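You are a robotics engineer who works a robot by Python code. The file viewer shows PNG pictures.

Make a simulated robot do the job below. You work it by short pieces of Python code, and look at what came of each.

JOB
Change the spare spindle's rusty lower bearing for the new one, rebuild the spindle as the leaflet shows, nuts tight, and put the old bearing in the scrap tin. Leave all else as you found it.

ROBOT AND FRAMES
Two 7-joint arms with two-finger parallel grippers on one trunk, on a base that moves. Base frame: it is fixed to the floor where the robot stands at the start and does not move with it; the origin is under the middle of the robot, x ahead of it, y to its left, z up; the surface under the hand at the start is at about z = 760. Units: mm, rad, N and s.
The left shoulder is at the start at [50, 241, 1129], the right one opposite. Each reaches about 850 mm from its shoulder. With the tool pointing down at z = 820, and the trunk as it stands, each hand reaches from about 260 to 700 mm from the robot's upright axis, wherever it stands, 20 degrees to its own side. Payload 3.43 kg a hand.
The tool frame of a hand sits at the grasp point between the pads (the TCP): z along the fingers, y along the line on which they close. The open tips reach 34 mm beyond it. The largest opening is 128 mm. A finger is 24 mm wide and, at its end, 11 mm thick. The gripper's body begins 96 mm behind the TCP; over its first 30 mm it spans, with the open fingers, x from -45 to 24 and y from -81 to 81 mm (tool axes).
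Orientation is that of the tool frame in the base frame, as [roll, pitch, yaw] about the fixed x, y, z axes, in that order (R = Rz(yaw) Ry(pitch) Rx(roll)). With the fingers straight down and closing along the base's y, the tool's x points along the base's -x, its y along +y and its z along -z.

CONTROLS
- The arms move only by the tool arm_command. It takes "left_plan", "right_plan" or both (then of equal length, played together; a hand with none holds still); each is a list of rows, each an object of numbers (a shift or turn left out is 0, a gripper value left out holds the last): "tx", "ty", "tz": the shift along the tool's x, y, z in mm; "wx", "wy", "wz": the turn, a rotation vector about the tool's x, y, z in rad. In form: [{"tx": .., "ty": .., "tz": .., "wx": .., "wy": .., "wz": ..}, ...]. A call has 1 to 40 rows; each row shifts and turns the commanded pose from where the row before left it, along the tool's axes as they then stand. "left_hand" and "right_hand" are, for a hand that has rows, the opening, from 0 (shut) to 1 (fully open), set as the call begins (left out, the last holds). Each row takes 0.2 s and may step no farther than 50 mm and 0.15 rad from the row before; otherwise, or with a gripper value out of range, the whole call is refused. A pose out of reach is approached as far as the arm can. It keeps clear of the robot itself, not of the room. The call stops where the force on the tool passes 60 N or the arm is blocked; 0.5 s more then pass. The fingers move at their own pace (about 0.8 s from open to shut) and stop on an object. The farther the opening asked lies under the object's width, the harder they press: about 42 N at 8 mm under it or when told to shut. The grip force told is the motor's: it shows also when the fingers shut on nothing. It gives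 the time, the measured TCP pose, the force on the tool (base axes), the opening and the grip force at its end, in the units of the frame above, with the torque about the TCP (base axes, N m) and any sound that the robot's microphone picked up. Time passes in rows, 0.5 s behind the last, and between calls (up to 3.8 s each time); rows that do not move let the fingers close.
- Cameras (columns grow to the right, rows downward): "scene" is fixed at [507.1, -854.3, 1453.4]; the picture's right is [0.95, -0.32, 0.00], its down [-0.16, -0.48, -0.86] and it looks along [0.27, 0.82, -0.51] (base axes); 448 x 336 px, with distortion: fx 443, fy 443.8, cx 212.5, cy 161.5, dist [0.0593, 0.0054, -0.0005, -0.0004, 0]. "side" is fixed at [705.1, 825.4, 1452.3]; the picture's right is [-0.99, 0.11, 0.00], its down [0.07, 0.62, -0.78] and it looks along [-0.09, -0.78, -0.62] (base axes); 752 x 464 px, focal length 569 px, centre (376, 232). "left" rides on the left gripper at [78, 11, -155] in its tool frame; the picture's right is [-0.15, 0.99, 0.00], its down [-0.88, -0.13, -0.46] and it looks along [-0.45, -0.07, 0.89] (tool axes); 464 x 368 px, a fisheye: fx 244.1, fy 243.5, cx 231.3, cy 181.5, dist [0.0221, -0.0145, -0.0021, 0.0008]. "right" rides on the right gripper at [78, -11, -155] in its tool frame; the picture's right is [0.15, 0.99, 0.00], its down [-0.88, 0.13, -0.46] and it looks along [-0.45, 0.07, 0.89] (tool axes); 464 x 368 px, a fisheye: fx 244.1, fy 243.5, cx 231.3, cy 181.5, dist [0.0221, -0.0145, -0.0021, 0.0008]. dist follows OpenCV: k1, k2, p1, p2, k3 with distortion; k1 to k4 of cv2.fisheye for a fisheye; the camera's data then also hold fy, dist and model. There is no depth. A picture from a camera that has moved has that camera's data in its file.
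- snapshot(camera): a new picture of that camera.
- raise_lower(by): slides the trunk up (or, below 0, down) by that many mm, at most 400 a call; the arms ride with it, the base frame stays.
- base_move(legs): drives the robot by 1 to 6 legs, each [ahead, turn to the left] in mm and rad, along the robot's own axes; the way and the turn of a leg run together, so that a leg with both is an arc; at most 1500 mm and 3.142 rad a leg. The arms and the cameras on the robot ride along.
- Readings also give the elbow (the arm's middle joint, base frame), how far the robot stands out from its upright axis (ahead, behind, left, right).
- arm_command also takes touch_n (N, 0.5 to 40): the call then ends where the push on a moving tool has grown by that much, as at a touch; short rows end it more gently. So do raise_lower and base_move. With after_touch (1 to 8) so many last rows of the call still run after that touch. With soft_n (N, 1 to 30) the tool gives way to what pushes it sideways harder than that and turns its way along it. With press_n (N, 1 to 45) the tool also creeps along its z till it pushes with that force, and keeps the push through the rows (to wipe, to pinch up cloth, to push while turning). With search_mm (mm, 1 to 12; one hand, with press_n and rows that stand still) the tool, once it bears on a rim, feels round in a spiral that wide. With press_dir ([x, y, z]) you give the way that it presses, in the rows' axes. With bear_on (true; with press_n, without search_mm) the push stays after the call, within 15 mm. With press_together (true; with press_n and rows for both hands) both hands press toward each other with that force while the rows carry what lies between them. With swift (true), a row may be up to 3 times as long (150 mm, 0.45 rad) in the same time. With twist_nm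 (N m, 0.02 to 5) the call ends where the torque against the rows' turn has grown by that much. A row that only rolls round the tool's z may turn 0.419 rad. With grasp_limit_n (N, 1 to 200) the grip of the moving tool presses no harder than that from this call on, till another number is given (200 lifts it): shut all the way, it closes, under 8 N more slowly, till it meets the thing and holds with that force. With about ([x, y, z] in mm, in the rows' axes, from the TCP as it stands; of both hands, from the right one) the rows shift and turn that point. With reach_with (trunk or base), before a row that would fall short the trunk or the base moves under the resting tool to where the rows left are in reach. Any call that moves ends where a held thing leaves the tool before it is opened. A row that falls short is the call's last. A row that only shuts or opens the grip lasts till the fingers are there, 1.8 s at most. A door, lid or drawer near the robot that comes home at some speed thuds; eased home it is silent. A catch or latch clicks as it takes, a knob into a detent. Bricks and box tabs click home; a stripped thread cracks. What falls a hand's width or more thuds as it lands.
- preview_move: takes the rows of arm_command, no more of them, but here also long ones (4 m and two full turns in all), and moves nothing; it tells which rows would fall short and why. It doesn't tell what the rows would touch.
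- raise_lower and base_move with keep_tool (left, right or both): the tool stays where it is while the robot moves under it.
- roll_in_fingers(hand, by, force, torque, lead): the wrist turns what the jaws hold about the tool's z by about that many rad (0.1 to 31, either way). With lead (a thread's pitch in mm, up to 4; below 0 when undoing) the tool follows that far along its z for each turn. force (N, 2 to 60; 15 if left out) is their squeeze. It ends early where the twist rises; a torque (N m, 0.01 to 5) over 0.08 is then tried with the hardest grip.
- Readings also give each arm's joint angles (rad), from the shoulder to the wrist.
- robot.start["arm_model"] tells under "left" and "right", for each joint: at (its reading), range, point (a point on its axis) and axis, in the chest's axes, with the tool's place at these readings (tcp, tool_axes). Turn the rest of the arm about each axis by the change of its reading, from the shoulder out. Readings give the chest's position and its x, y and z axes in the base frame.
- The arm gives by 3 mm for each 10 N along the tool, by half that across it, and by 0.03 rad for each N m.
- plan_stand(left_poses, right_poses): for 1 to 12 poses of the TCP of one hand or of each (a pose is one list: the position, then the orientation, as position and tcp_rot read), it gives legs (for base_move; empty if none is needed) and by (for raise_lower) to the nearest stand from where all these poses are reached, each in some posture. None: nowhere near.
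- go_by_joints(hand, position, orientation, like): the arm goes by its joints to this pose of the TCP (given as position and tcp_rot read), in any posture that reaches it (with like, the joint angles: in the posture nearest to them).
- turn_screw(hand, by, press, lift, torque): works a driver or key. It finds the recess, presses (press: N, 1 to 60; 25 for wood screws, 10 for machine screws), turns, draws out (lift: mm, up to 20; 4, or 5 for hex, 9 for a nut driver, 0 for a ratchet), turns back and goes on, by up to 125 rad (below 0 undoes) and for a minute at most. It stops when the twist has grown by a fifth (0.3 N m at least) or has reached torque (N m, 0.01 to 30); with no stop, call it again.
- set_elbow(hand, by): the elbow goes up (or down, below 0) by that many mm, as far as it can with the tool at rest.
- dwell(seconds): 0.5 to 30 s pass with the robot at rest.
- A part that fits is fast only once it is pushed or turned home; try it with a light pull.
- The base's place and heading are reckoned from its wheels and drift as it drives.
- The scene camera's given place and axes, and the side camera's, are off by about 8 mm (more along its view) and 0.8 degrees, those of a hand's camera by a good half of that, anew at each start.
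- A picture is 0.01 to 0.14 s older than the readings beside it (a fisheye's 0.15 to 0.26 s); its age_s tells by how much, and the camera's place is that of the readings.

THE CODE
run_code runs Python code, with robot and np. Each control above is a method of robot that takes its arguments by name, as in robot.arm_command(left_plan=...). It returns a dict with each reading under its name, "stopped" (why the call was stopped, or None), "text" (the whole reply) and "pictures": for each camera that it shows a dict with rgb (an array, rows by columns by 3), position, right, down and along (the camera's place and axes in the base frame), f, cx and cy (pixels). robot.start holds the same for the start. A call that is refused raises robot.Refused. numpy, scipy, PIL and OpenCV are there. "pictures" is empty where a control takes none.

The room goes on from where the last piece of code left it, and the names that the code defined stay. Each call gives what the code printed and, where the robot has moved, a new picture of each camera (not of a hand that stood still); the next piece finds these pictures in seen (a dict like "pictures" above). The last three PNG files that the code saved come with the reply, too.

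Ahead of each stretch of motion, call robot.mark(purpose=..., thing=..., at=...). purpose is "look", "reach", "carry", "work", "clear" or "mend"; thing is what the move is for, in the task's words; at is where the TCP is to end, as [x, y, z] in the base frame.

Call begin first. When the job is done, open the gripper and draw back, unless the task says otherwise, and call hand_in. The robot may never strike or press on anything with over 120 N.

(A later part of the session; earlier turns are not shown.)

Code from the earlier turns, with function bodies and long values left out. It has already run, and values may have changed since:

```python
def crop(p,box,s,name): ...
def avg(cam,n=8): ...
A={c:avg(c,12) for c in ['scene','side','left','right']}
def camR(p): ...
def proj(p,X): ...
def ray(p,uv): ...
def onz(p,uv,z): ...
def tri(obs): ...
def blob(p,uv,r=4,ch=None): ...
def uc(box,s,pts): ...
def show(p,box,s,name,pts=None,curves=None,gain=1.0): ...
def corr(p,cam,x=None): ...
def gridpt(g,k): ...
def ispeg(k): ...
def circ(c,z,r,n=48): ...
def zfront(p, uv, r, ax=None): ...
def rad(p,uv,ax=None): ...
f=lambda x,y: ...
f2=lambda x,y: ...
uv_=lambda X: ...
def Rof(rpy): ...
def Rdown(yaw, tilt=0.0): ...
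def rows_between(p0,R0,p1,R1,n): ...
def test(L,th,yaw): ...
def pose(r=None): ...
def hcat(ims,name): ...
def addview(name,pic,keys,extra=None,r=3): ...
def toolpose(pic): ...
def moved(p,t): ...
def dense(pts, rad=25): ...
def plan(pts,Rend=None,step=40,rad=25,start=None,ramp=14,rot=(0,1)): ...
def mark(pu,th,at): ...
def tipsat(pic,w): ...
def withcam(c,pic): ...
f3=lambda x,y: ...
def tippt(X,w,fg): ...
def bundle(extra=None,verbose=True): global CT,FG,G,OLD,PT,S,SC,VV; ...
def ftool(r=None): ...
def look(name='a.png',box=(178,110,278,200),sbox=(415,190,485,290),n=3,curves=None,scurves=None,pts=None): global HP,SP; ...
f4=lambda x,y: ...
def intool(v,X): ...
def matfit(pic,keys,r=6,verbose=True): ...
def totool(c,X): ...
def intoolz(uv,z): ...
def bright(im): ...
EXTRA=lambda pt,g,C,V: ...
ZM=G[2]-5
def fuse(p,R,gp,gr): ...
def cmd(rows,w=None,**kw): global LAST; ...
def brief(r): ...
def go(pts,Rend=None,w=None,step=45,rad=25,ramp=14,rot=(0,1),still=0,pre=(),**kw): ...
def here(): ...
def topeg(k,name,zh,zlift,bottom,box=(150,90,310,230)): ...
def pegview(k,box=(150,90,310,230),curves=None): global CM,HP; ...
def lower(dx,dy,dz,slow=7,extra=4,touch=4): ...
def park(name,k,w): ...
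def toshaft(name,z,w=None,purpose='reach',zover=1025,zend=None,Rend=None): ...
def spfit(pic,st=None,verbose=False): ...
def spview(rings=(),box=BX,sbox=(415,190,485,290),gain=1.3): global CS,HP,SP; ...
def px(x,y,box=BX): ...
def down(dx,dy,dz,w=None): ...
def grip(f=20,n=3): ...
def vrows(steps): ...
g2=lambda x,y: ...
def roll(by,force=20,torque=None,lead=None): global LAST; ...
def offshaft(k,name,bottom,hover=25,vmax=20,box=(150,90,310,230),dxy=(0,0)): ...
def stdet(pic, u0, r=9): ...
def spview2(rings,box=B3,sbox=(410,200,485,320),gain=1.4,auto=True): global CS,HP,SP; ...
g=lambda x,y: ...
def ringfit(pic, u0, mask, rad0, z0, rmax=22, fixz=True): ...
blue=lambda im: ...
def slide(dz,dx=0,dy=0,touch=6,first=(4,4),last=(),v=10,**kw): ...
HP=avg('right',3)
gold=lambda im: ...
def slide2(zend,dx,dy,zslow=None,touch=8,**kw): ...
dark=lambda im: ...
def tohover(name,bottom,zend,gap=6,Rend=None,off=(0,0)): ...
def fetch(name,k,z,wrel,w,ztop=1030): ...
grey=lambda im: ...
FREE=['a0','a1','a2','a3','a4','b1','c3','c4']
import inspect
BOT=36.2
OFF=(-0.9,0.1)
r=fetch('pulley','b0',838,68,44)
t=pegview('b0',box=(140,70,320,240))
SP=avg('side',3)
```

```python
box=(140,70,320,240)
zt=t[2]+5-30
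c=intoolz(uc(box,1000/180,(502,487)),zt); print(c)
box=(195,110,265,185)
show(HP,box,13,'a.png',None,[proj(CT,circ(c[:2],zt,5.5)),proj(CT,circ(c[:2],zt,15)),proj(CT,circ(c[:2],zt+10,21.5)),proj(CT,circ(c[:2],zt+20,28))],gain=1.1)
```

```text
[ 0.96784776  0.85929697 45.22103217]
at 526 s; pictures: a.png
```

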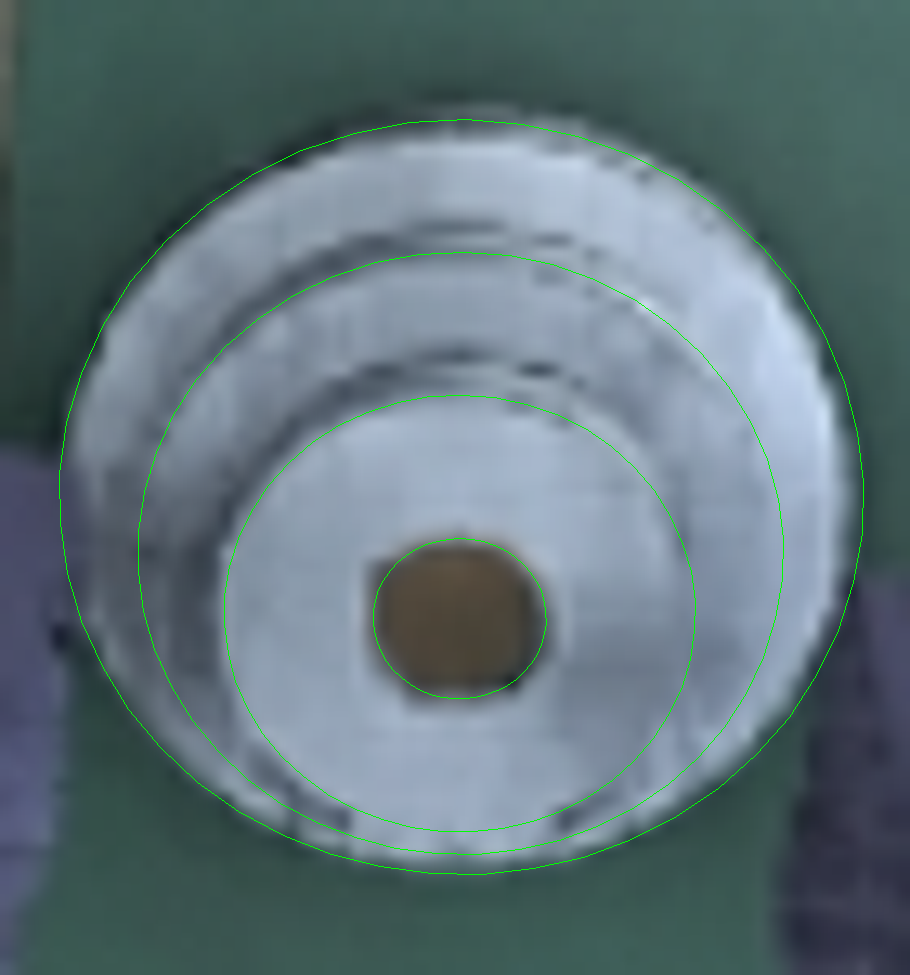

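```python
mark('reach','pulley',[721,161,821.3])
r=down(0.6,0.5,16.2)
r=grip(25)
t=pegview('b0',box=(160,100,300,230))
BOT=0.5*(t[2]+5)+0.5*(here()[2]-ZM); print(here(),t,BOT)
```

```text
t 527.3 p [722.1, 161.2, 821.8] dR [-0.002, -0.004, -0.004] Ftool [-0.0, -0.2, 0.2] T [-0.04, 0.01, 0.01] w 44.1 g 0.1 j7 -2.126 elb 1110
t 528.2 p [722.2, 160.9, 821.8] dR [-0.002, -0.004, -0.004] Ftool [-0.2, -0.5, 0.3] T [-0.02, -0.04, 0.01] w 41.1 g 23.7 j7 -2.126 elb 1110
matfit res {'a0': 0.1, 'a1': 0.3, 'a2': 0.1, 'a3': 0.1, 'b1': 0.1, 'c3': 0.2, 'c4': 0.0, 'b4': 0.1}
peg in tool [ 0.77  0.29 49.63] up [-0.003 -0.004 -1.   ]
[721.69863857 161.04064424 821.6989753 ] [ 0.7732821   0.28735467 49.63384419] 55.741786708258914
at 528 s; pictures: scene, right, side, a.png
```

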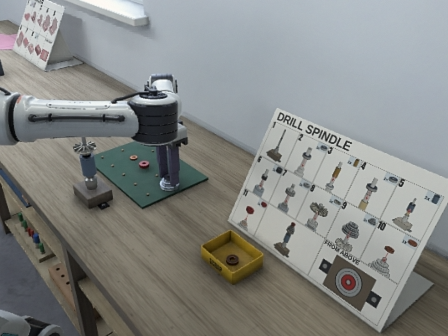

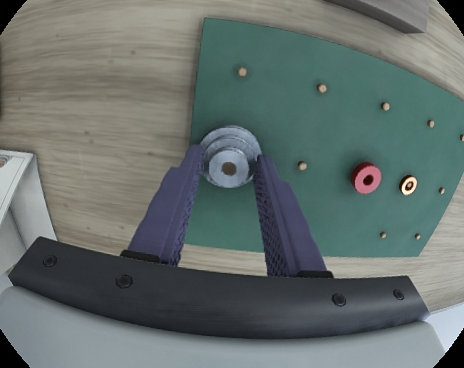

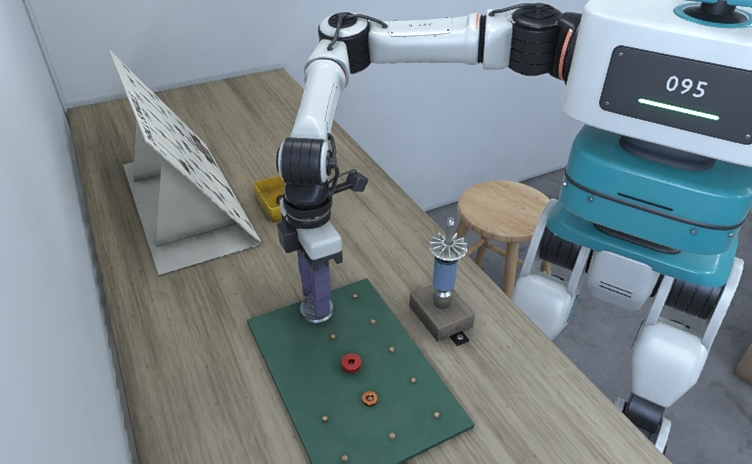

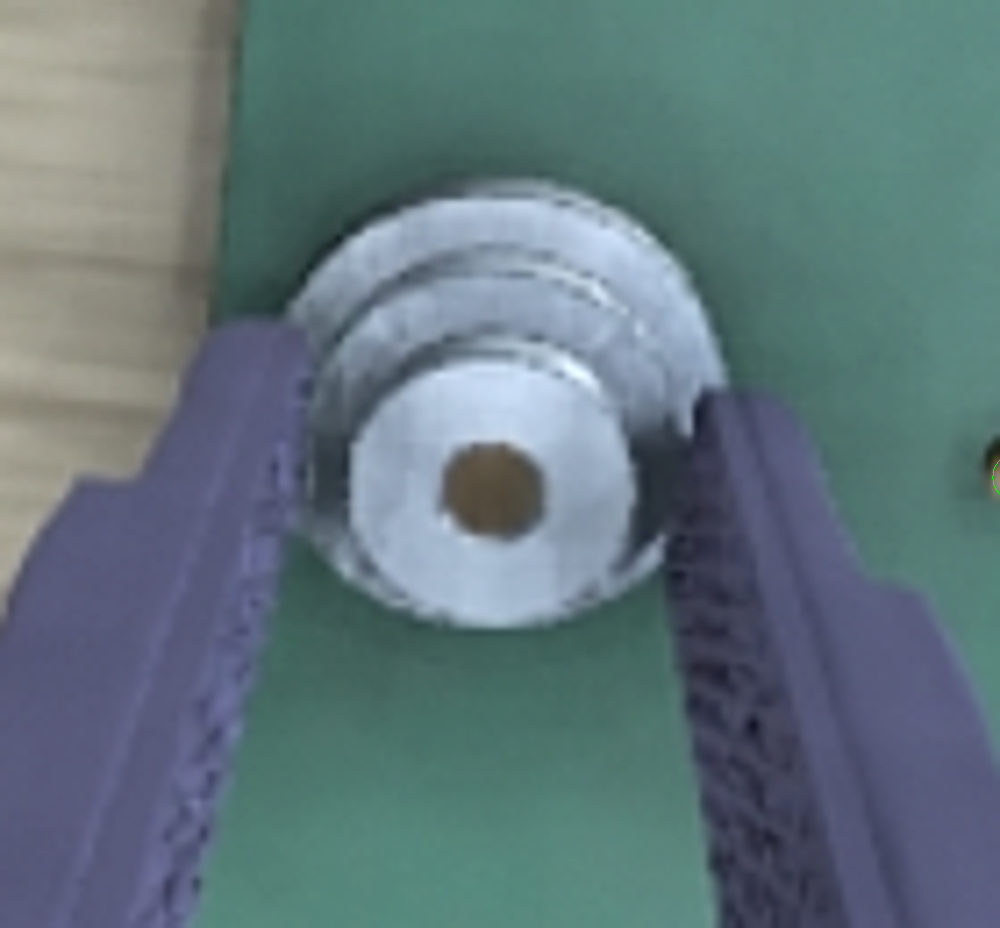

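```python
mark('mend','pulley',[721.7,161,814.7])
r=cmd([dict(tz=0),dict(tz=4),dict(tz=3)],w=48)
r=grip(25)
t=pegview('b0',box=(160,100,300,230))
BOT=0.5*(t[2]+5)+0.5*(here()[2]-ZM); print(here(),t,BOT)
```

```text
t 529.4 p [721.2, 162.2, 814.4] dR [-0.002, -0.004, -0.004] Ftool [-0.5, 0.0, -1.1] T [-0.05, 0.01, 0.0] w 48.3 g 0.0 j7 -2.122 elb 1107
t 530.8 p [721.2, 162.1, 814.3] dR [-0.002, -0.004, -0.004] Ftool [0.5, -0.0, 0.1] T [-0.01, -0.03, 0.0] w 41.6 g 22.6 j7 -2.122 elb 1107
matfit res {'a0': 0.1, 'a1': 0.1, 'a2': 0.1, 'a3': 0.2, 'b1': 0.2, 'c3': 0.0, 'c4': 0.0, 'b4': 0.1}
peg in tool [-0.31 -0.18 42.46] up [-0.005 -0.005 -1.   ]
[721.38372133 161.740477   814.46763555] [-0.31163787 -0.18251608 42.46381965] 48.54110456136195
at 531 s; pictures: scene, right, side, a.png
```

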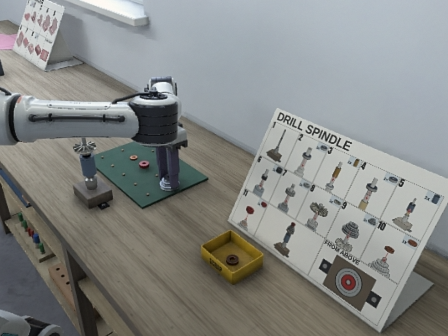

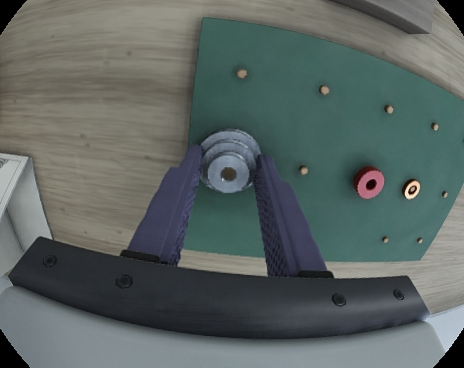

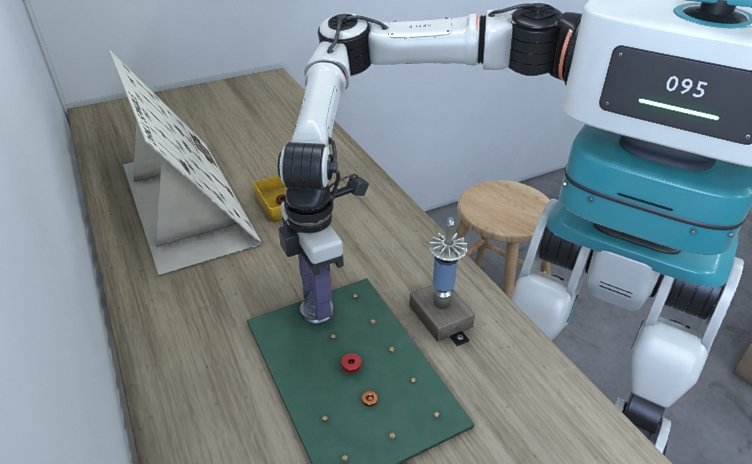

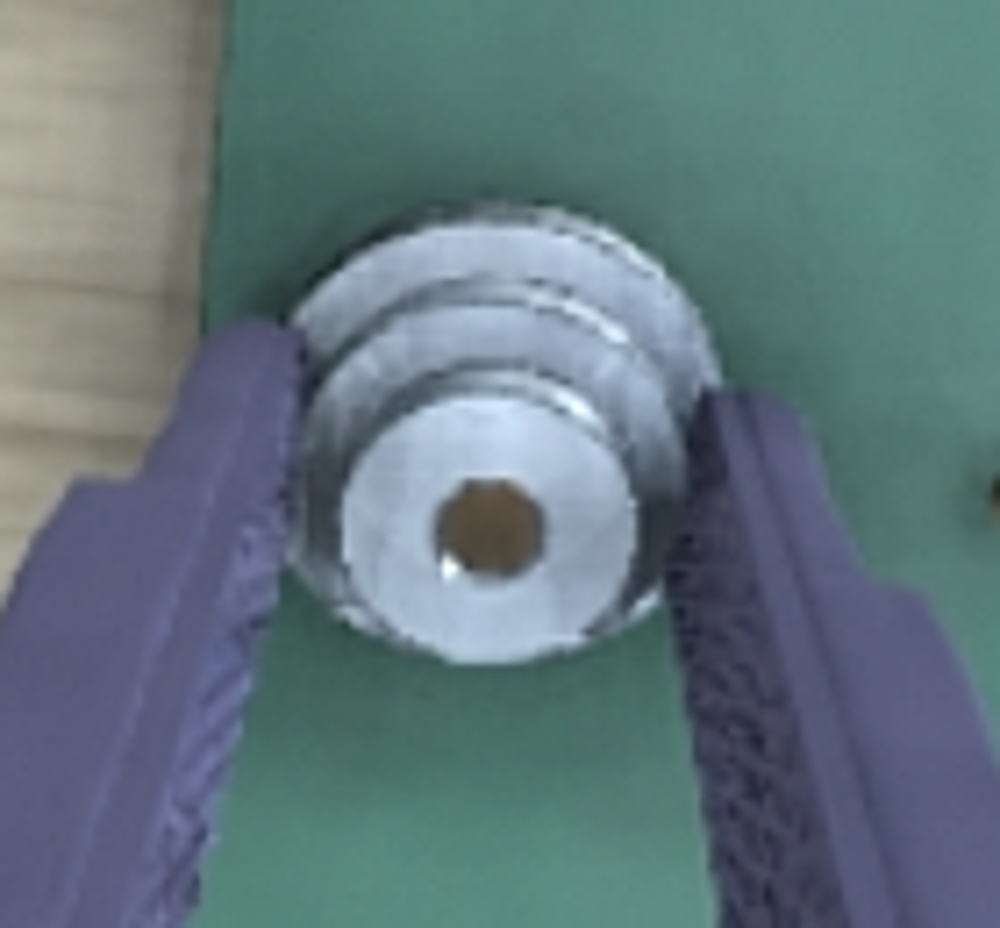

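```python
BOT=47.6
box=(160,100,300,230)
zt=BOT-30
c=intoolz(uc(box,1000/140,(490,528)),zt); print(c)
box=(195,125,265,200)
show(HP,box,13,'a.png',None,[proj(CT,circ(c[:2],zt,5.5)),proj(CT,circ(c[:2],zt,15)),proj(CT,circ(c[:2],zt+10,21)),proj(CT,circ(c[:2],zt+20,27))],gain=1.1)
```

```text
[-9.52793634e-01 -2.76665322e-03  1.76000000e+01]
at 531 s; pictures: a.png
```

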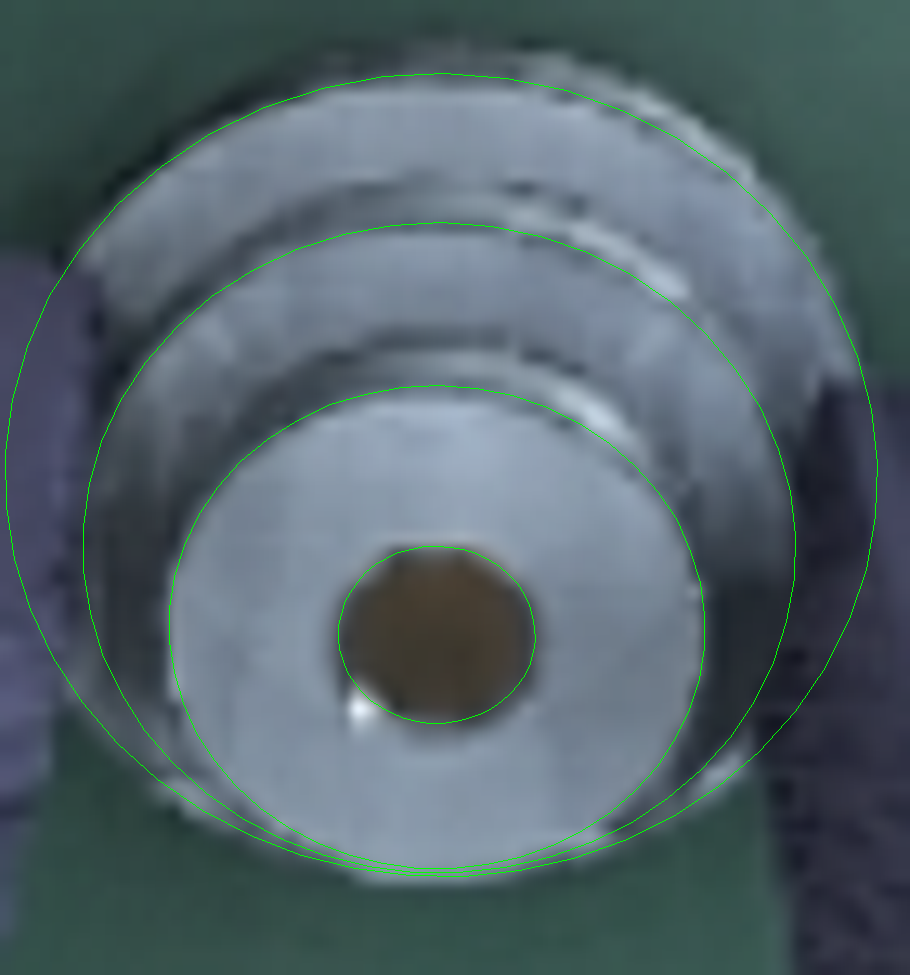

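```python
BOT=48.3; OFF=(-1.2,0.1)
r=tohover('pulley',BOT,917.5+BOT,off=OFF)
FREE.append('b0')
t=spview2([(905,28)],box=(150,90,310,240),auto=False); print(t, here())
```

```text
t 533.6 p [517.2, 184.7, 1016.1] dR [0.004, 0.0, 0.005] Ftool [0.3, -0.6, 1.8] T [-0.04, -0.0, 0.0] w 41.6 g 22.1 j7 -1.412 elb 1180
spfit n 5 res [0.1, 0.3, 0.4, 0.1, 0.0] shaft top in tool [-1.23  2.11 57.3 ] up [-0.008  0.004 -1.   ]
[-1.22975675  2.10976678 57.30399049] [ 517.2  184.7 1016.1]
at 534 s; pictures: scene, right, side, a.png
```

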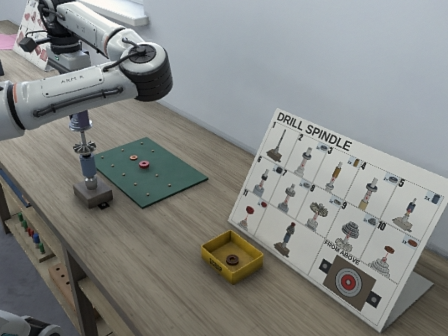

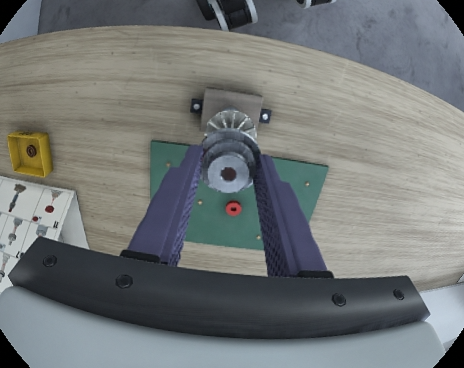

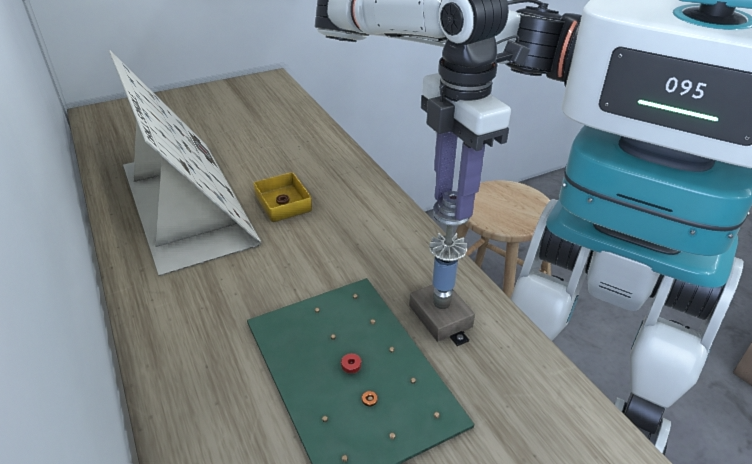

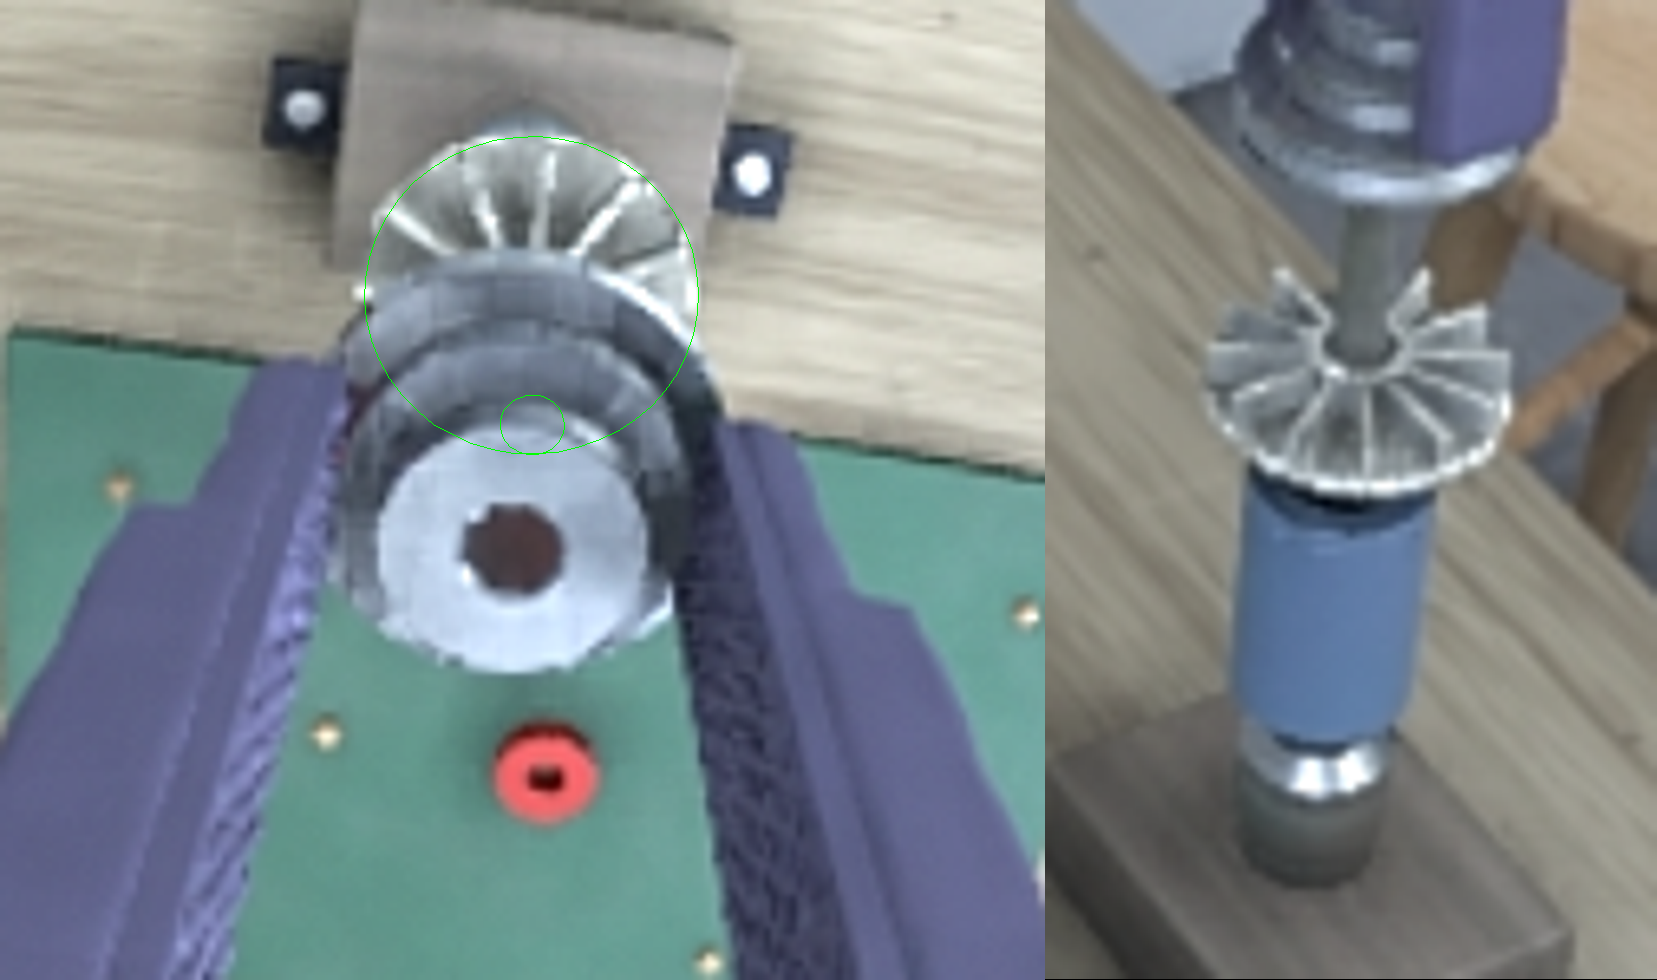

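```python
r=cmd([dict(tx=-0.2,ty=2.0,tz=3.0),dict(tz=1.0),dict(tz=0)])
t=spview2([(905,28)],box=(150,90,310,240),auto=False); print(t, here())
c=intoolz(uc((150,90,310,240),980/150,(513,550)),BOT-30.7); print(c)
```

```text
t 534.4 p [516.6, 189.3, 1011.4] dR [0.004, 0.0, 0.005] Ftool [-1.1, -0.4, 0.9] T [-0.01, 0.02, -0.01] w 41.6 g 21.4 j7 -1.412 elb 1179
spfit n 5 res [0.1, 0.1, 0.1, 0.1, 0.2] shaft top in tool [-1.44 -0.79 49.1 ] up [ 0.001  0.005 -1.   ]
[-1.44263427 -0.78553085 49.10318597] [ 516.6483447   187.70684561 1011.82088719]
[-1.17198675 -0.03003742 17.6       ]
at 534 s; pictures: scene, right, side, a.png
```

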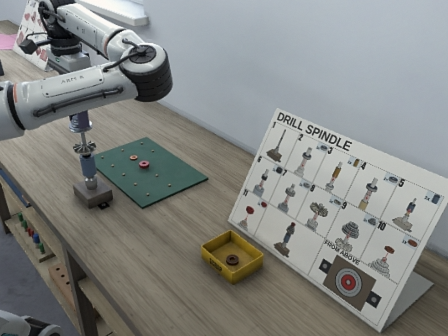

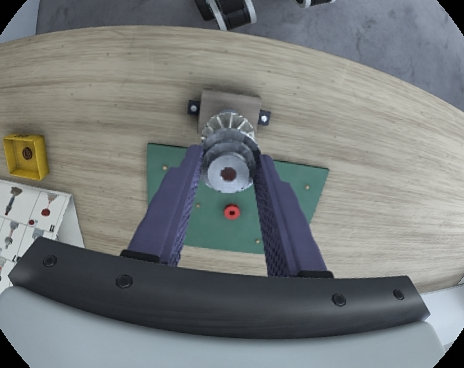

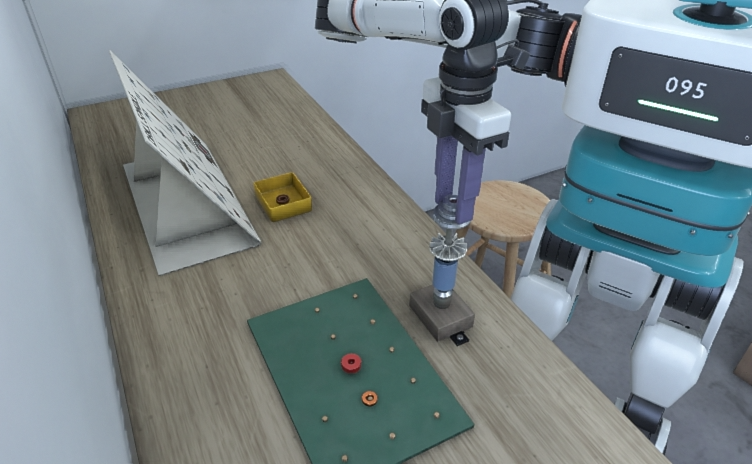

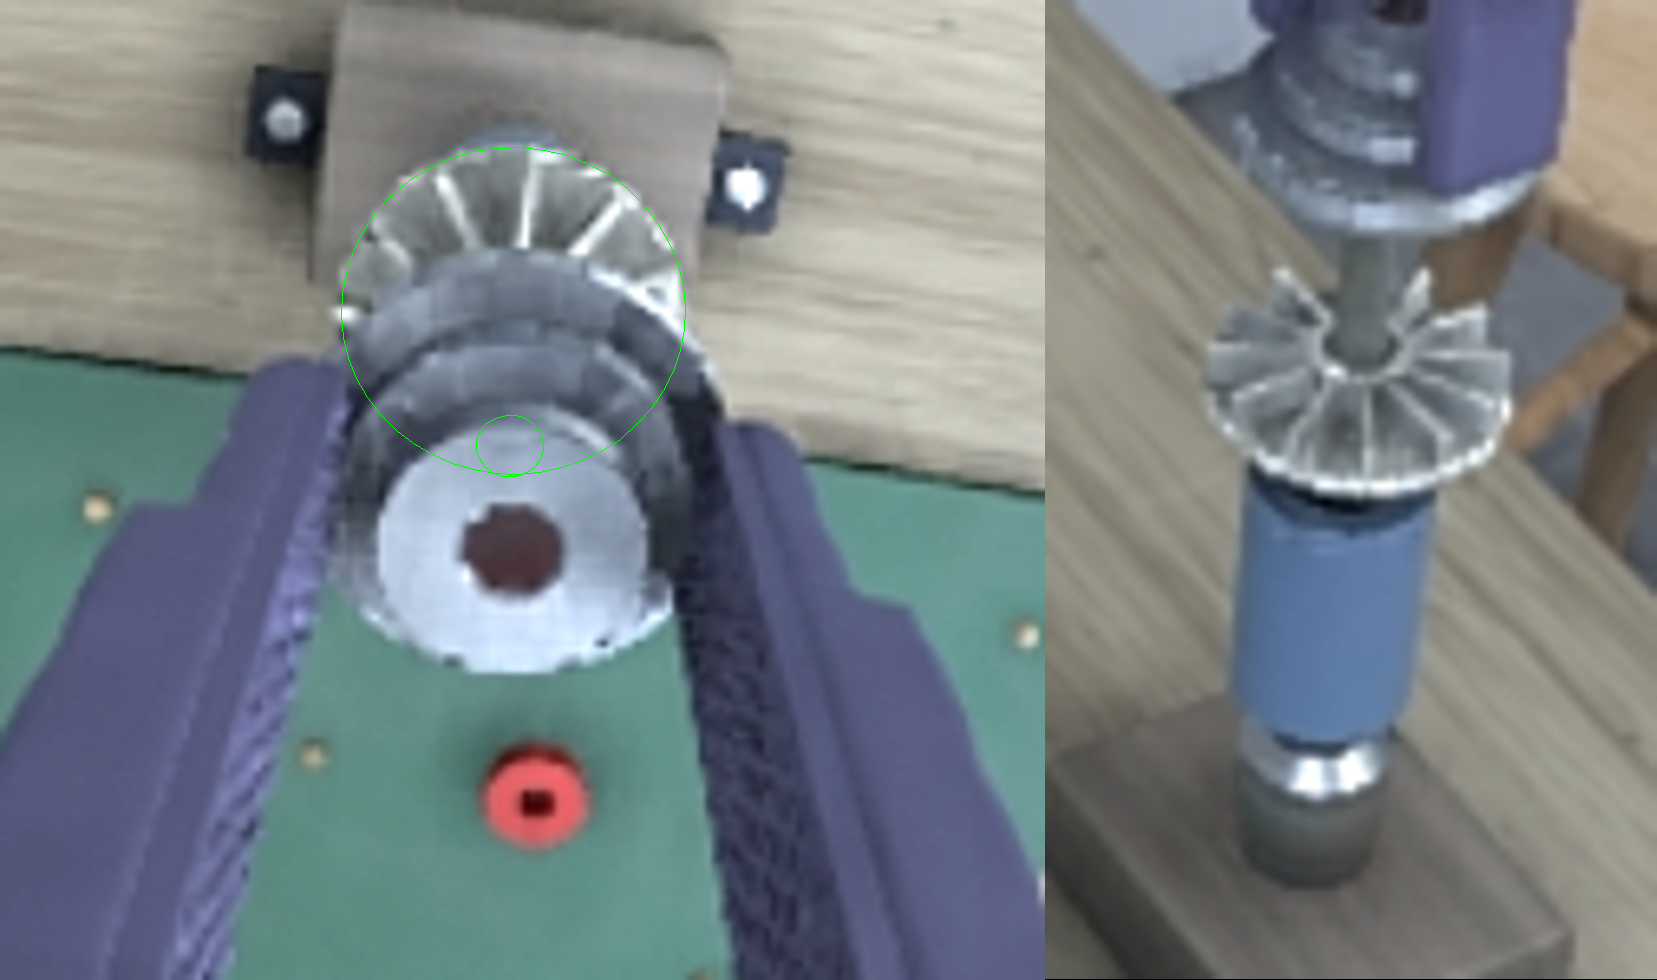

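```python
z=here()[2]; zend=917.5+BOT-3.5
a=z-zend-0.3-1.5-3-4-9
steps=[0.3,1.5,3,4]+[a/4]*4+[4,3,2]
rows=vrows([-s for s in steps]); rows[0]['tx']+=-0.2; rows[0]['ty']+=-0.8
r=cmd(rows,touch_n=8)
print(here()[2]-BOT)
look(box=(150,90,310,240),sbox=(410,200,485,320))
```

```text
t 537.9 p [517.8, 188.0, 965.1] dR [0.004, 0.0, 0.005] Ftool [-0.6, -0.0, -0.5] T [0.02, -0.02, -0.0] w 41.6 g 22.2 j7 -1.415 elb 1157
    stopped in row 11 (right hand): the force on the tool changed by as much as was asked; the commanded pose now lies on the row's line, as far along as the tool got
916.8000000000001
cam pose [517.3 186.7 965.7]
at 538 s; pictures: scene, right, side, a.png
```

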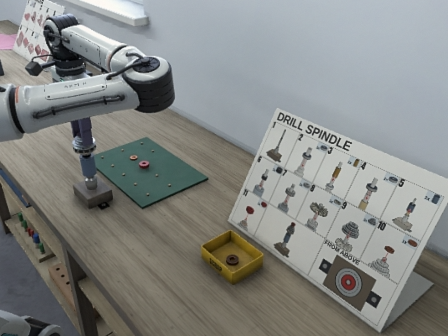

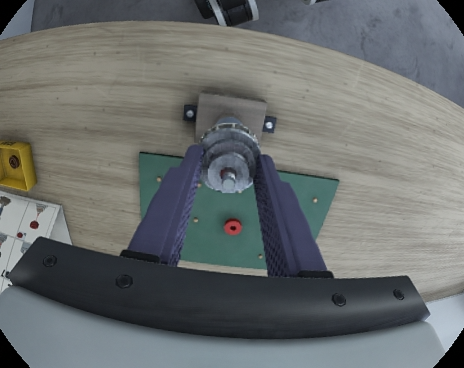

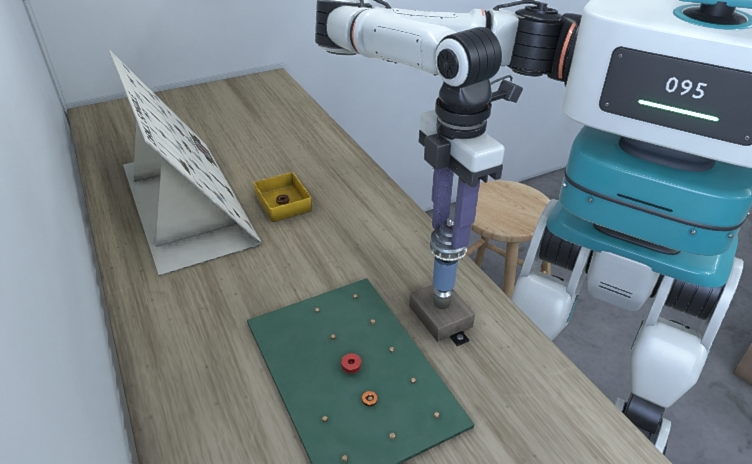

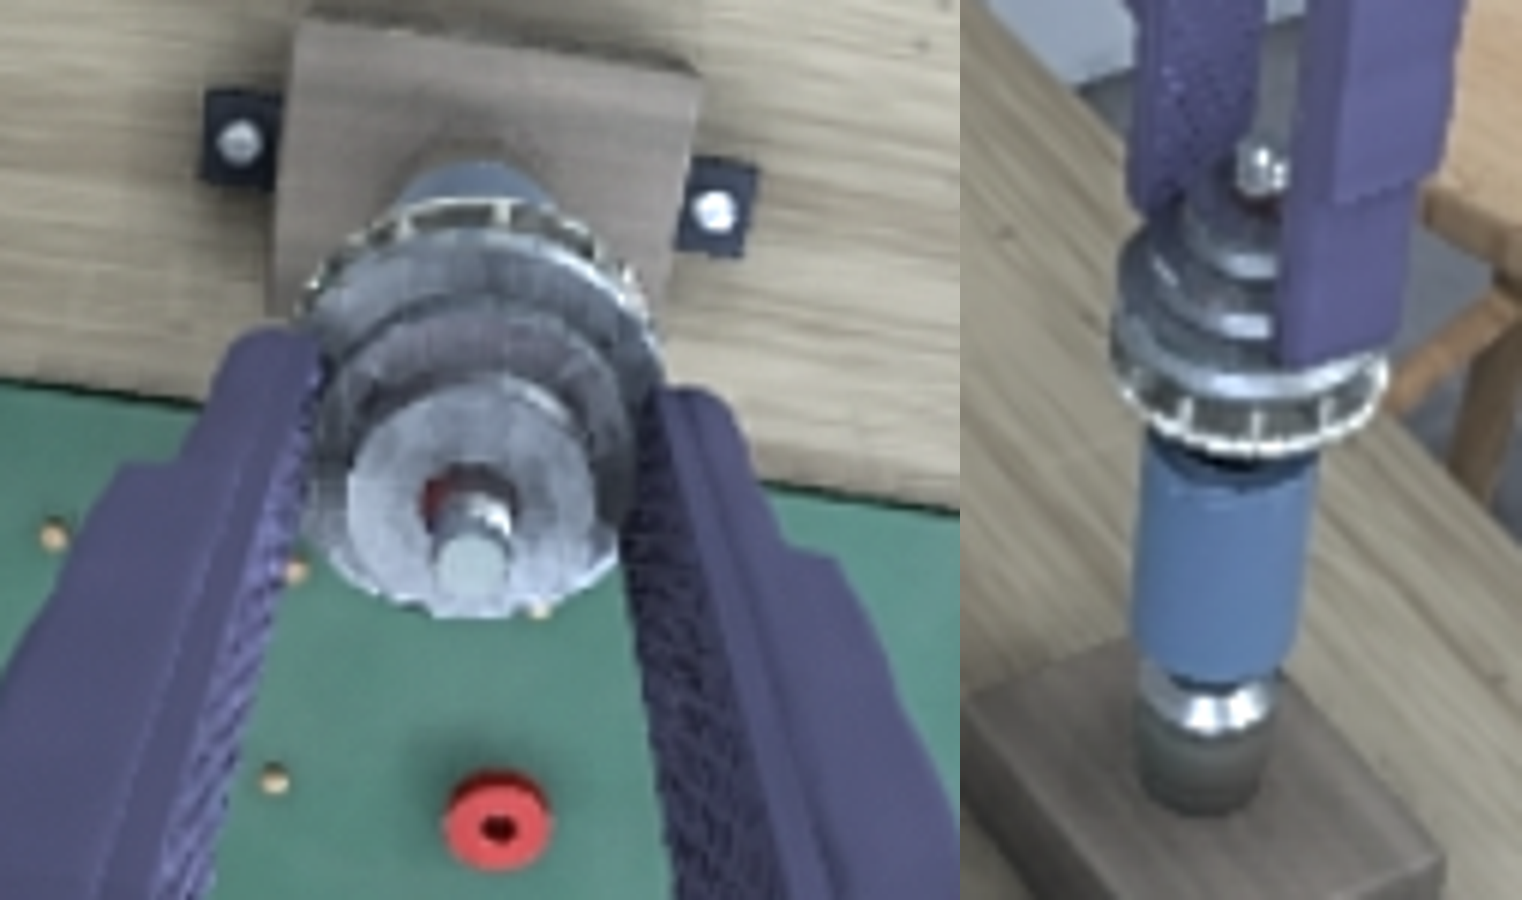

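```python
r=fetch('copper washer','b3',815,54,36)
t=pegview('b3',box=(160,90,300,220))
SP=avg('side',3)
hcat([show(A['side'],(410,200,485,345),7,None),show(SP,(410,200,485,345),7,None)],'b.png')
```

```text
t 538.6 p [517.8, 188.0, 965.1] dR [0.004, 0.0, 0.005] Ftool [0.7, -0.1, -0.5] T [-0.04, 0.03, 0.01] w 54.4 g 0.0 j7 -1.415 elb 1157
t 541.4 p [650.9, 341.8, 814.0] dR [0.001, -0.002, -0.004] Ftool [-0.1, -0.6, 0.4] T [-0.02, -0.02, 0.0] w 36.3 g 0.0 j7 -1.925 elb 1091
matfit res {'a0': 0.1, 'a1': 0.1, 'a2': 0.2, 'a3': 0.1, 'a4': 0.0, 'b1': 0.3, 'c3': 0.1, 'c4': 13.7, 'b4': 0.2, 'b0': 0.1}
peg in tool [-1.18  1.11 49.25] up [-0.002 -0.003 -1.   ]
at 541 s; pictures: scene, right, side, a.png, b.png
```

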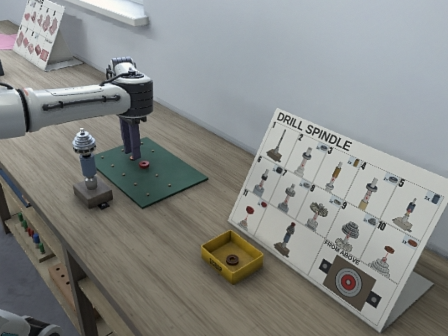

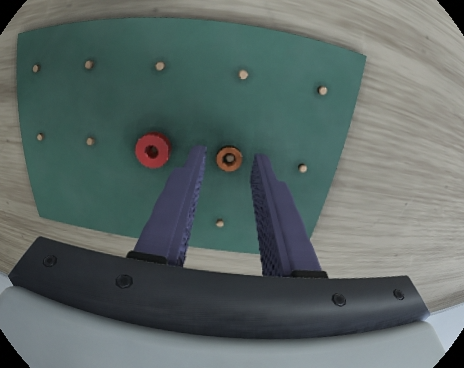

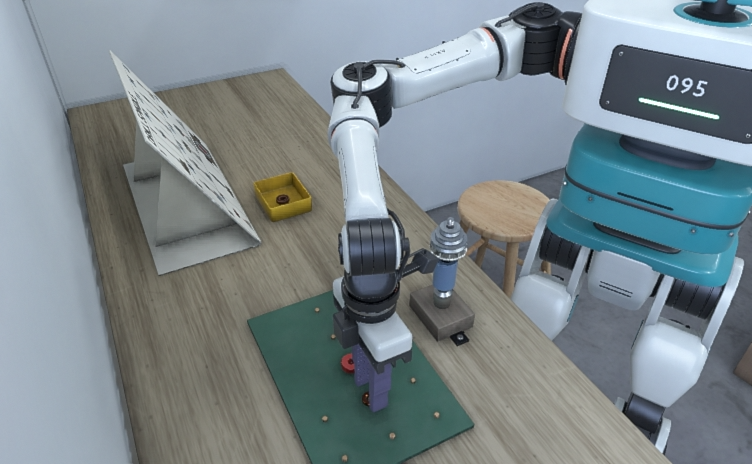

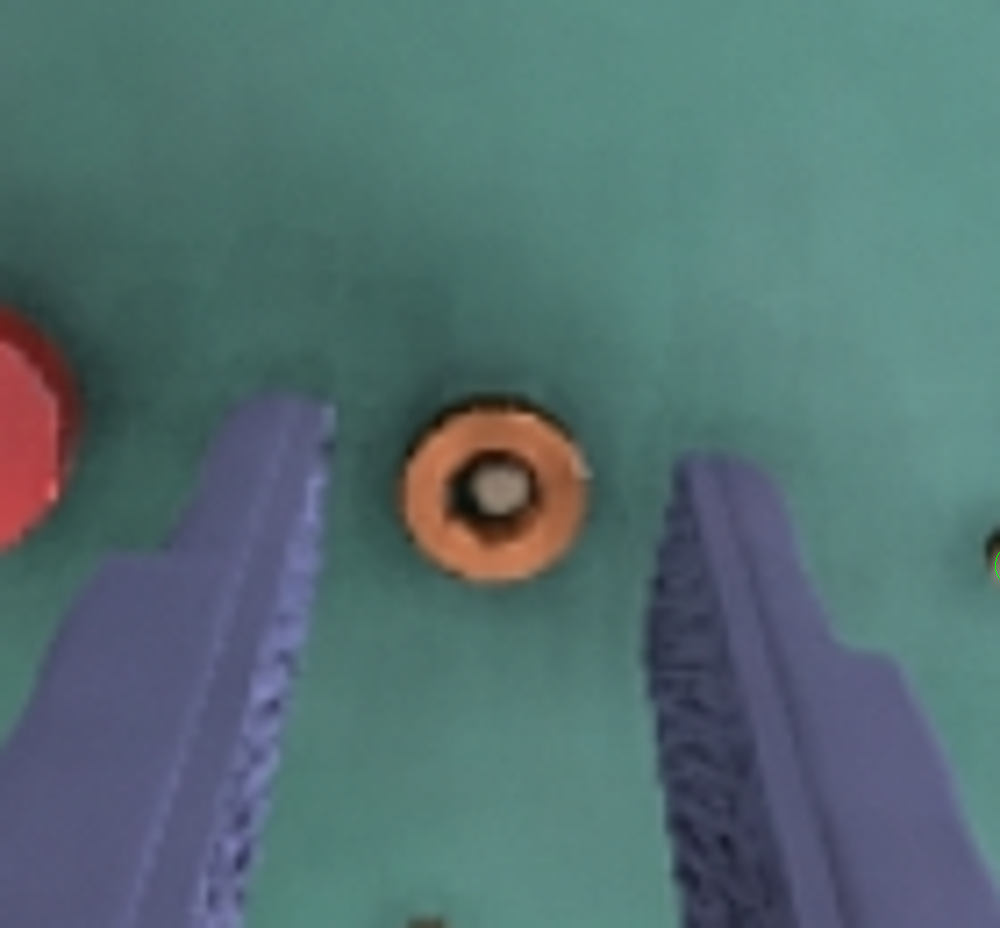

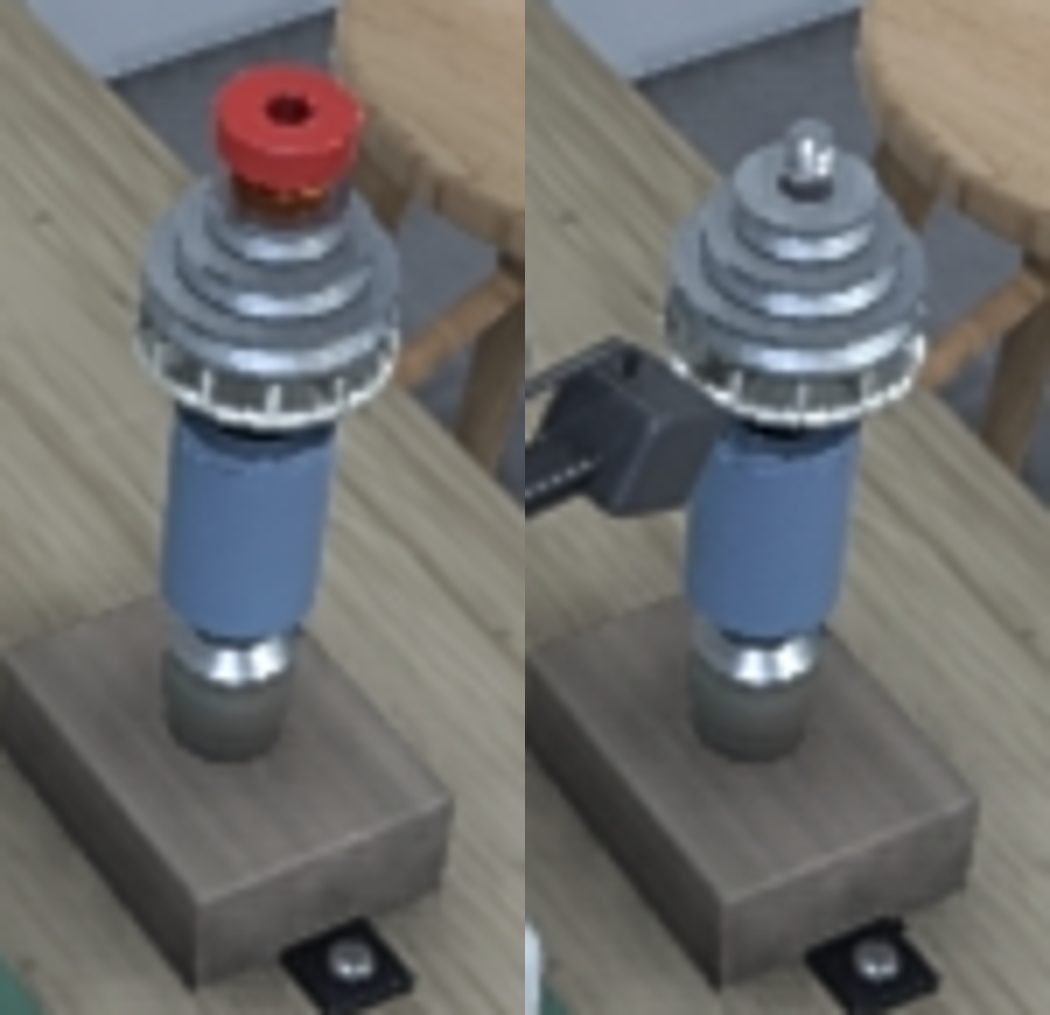

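```python
t=pegview('b3',box=(160,90,300,220))
c=intoolz(uc((160,90,300,220),1000/140,(494,495)),t[2]-1); print(c, here(), toolpose(HP)[0])
```

```text
matfit res {'a0': 0.1, 'a1': 0.1, 'a2': 0.2, 'a3': 0.1, 'a4': 0.0, 'b1': 0.3, 'c3': 0.1, 'c4': 13.0, 'b4': 0.2, 'b0': 0.1}
peg in tool [-1.19  1.11 49.26] up [-0.002 -0.002 -1.   ]
[-1.84949489  0.23215441 48.2592254 ] [651.90696138 342.52953661 814.6       ] [652.35087071 340.36253503 813.88828426]
at 541 s; pictures: a.png
```

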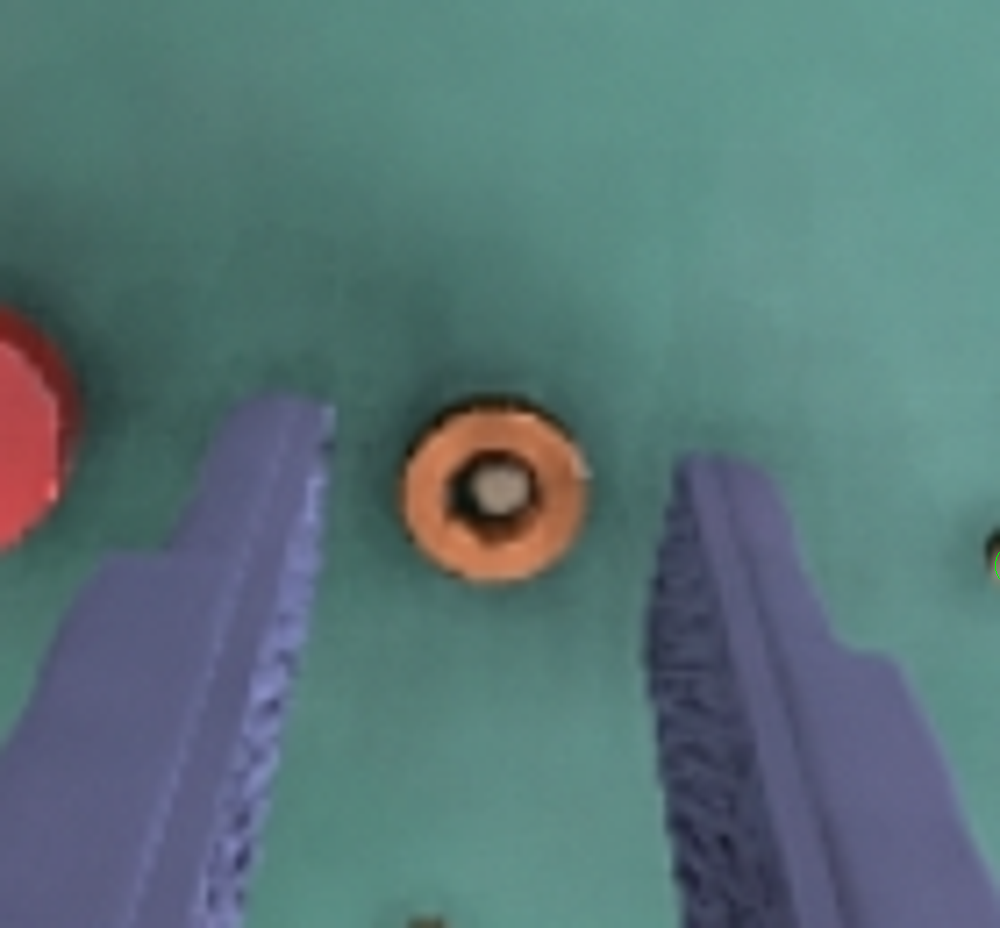

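```python
mark('reach','copper washer',[653,343,801.1])
r=down(-1.3,0,13.4)
r=grip(20)
t=pegview('b3',box=(180,120,280,210))
BOT=0.5*(t[2]+5)+0.5*(here()[2]-ZM); print(here(),t,BOT)
```

```text
t 542.2 p [652.3, 342.9, 802.5] dR [0.001, -0.002, -0.004] Ftool [0.1, -0.4, 0.3] T [-0.02, -0.01, 0.01] w 36.3 g 0.1 j7 -1.934 elb 1090
t 544.1 p [652.3, 342.8, 802.5] dR [-0.0, -0.001, -0.002] Ftool [0.6, -1.0, -0.6] T [0.04, -0.01, 0.02] w 20.9 g 20.2 j7 -1.934 elb 1090
matfit res {'a0': 0.2, 'a1': 0.2, 'a2': 0.1, 'a3': 0.3, 'a4': 0.1, 'b1': 0.1, 'c3': 0.1, 'c4': 6.4, 'b4': 0.1, 'b0': 0.0}
peg in tool [ 0.24  1.32 30.79] up [-0.002  0.    -1.   ]
[652.59782034 342.89211606 802.03214071] [ 0.24234797  1.31776803 30.78581952] 36.48435707957877
at 544 s; pictures: scene, right, side, a.png
```

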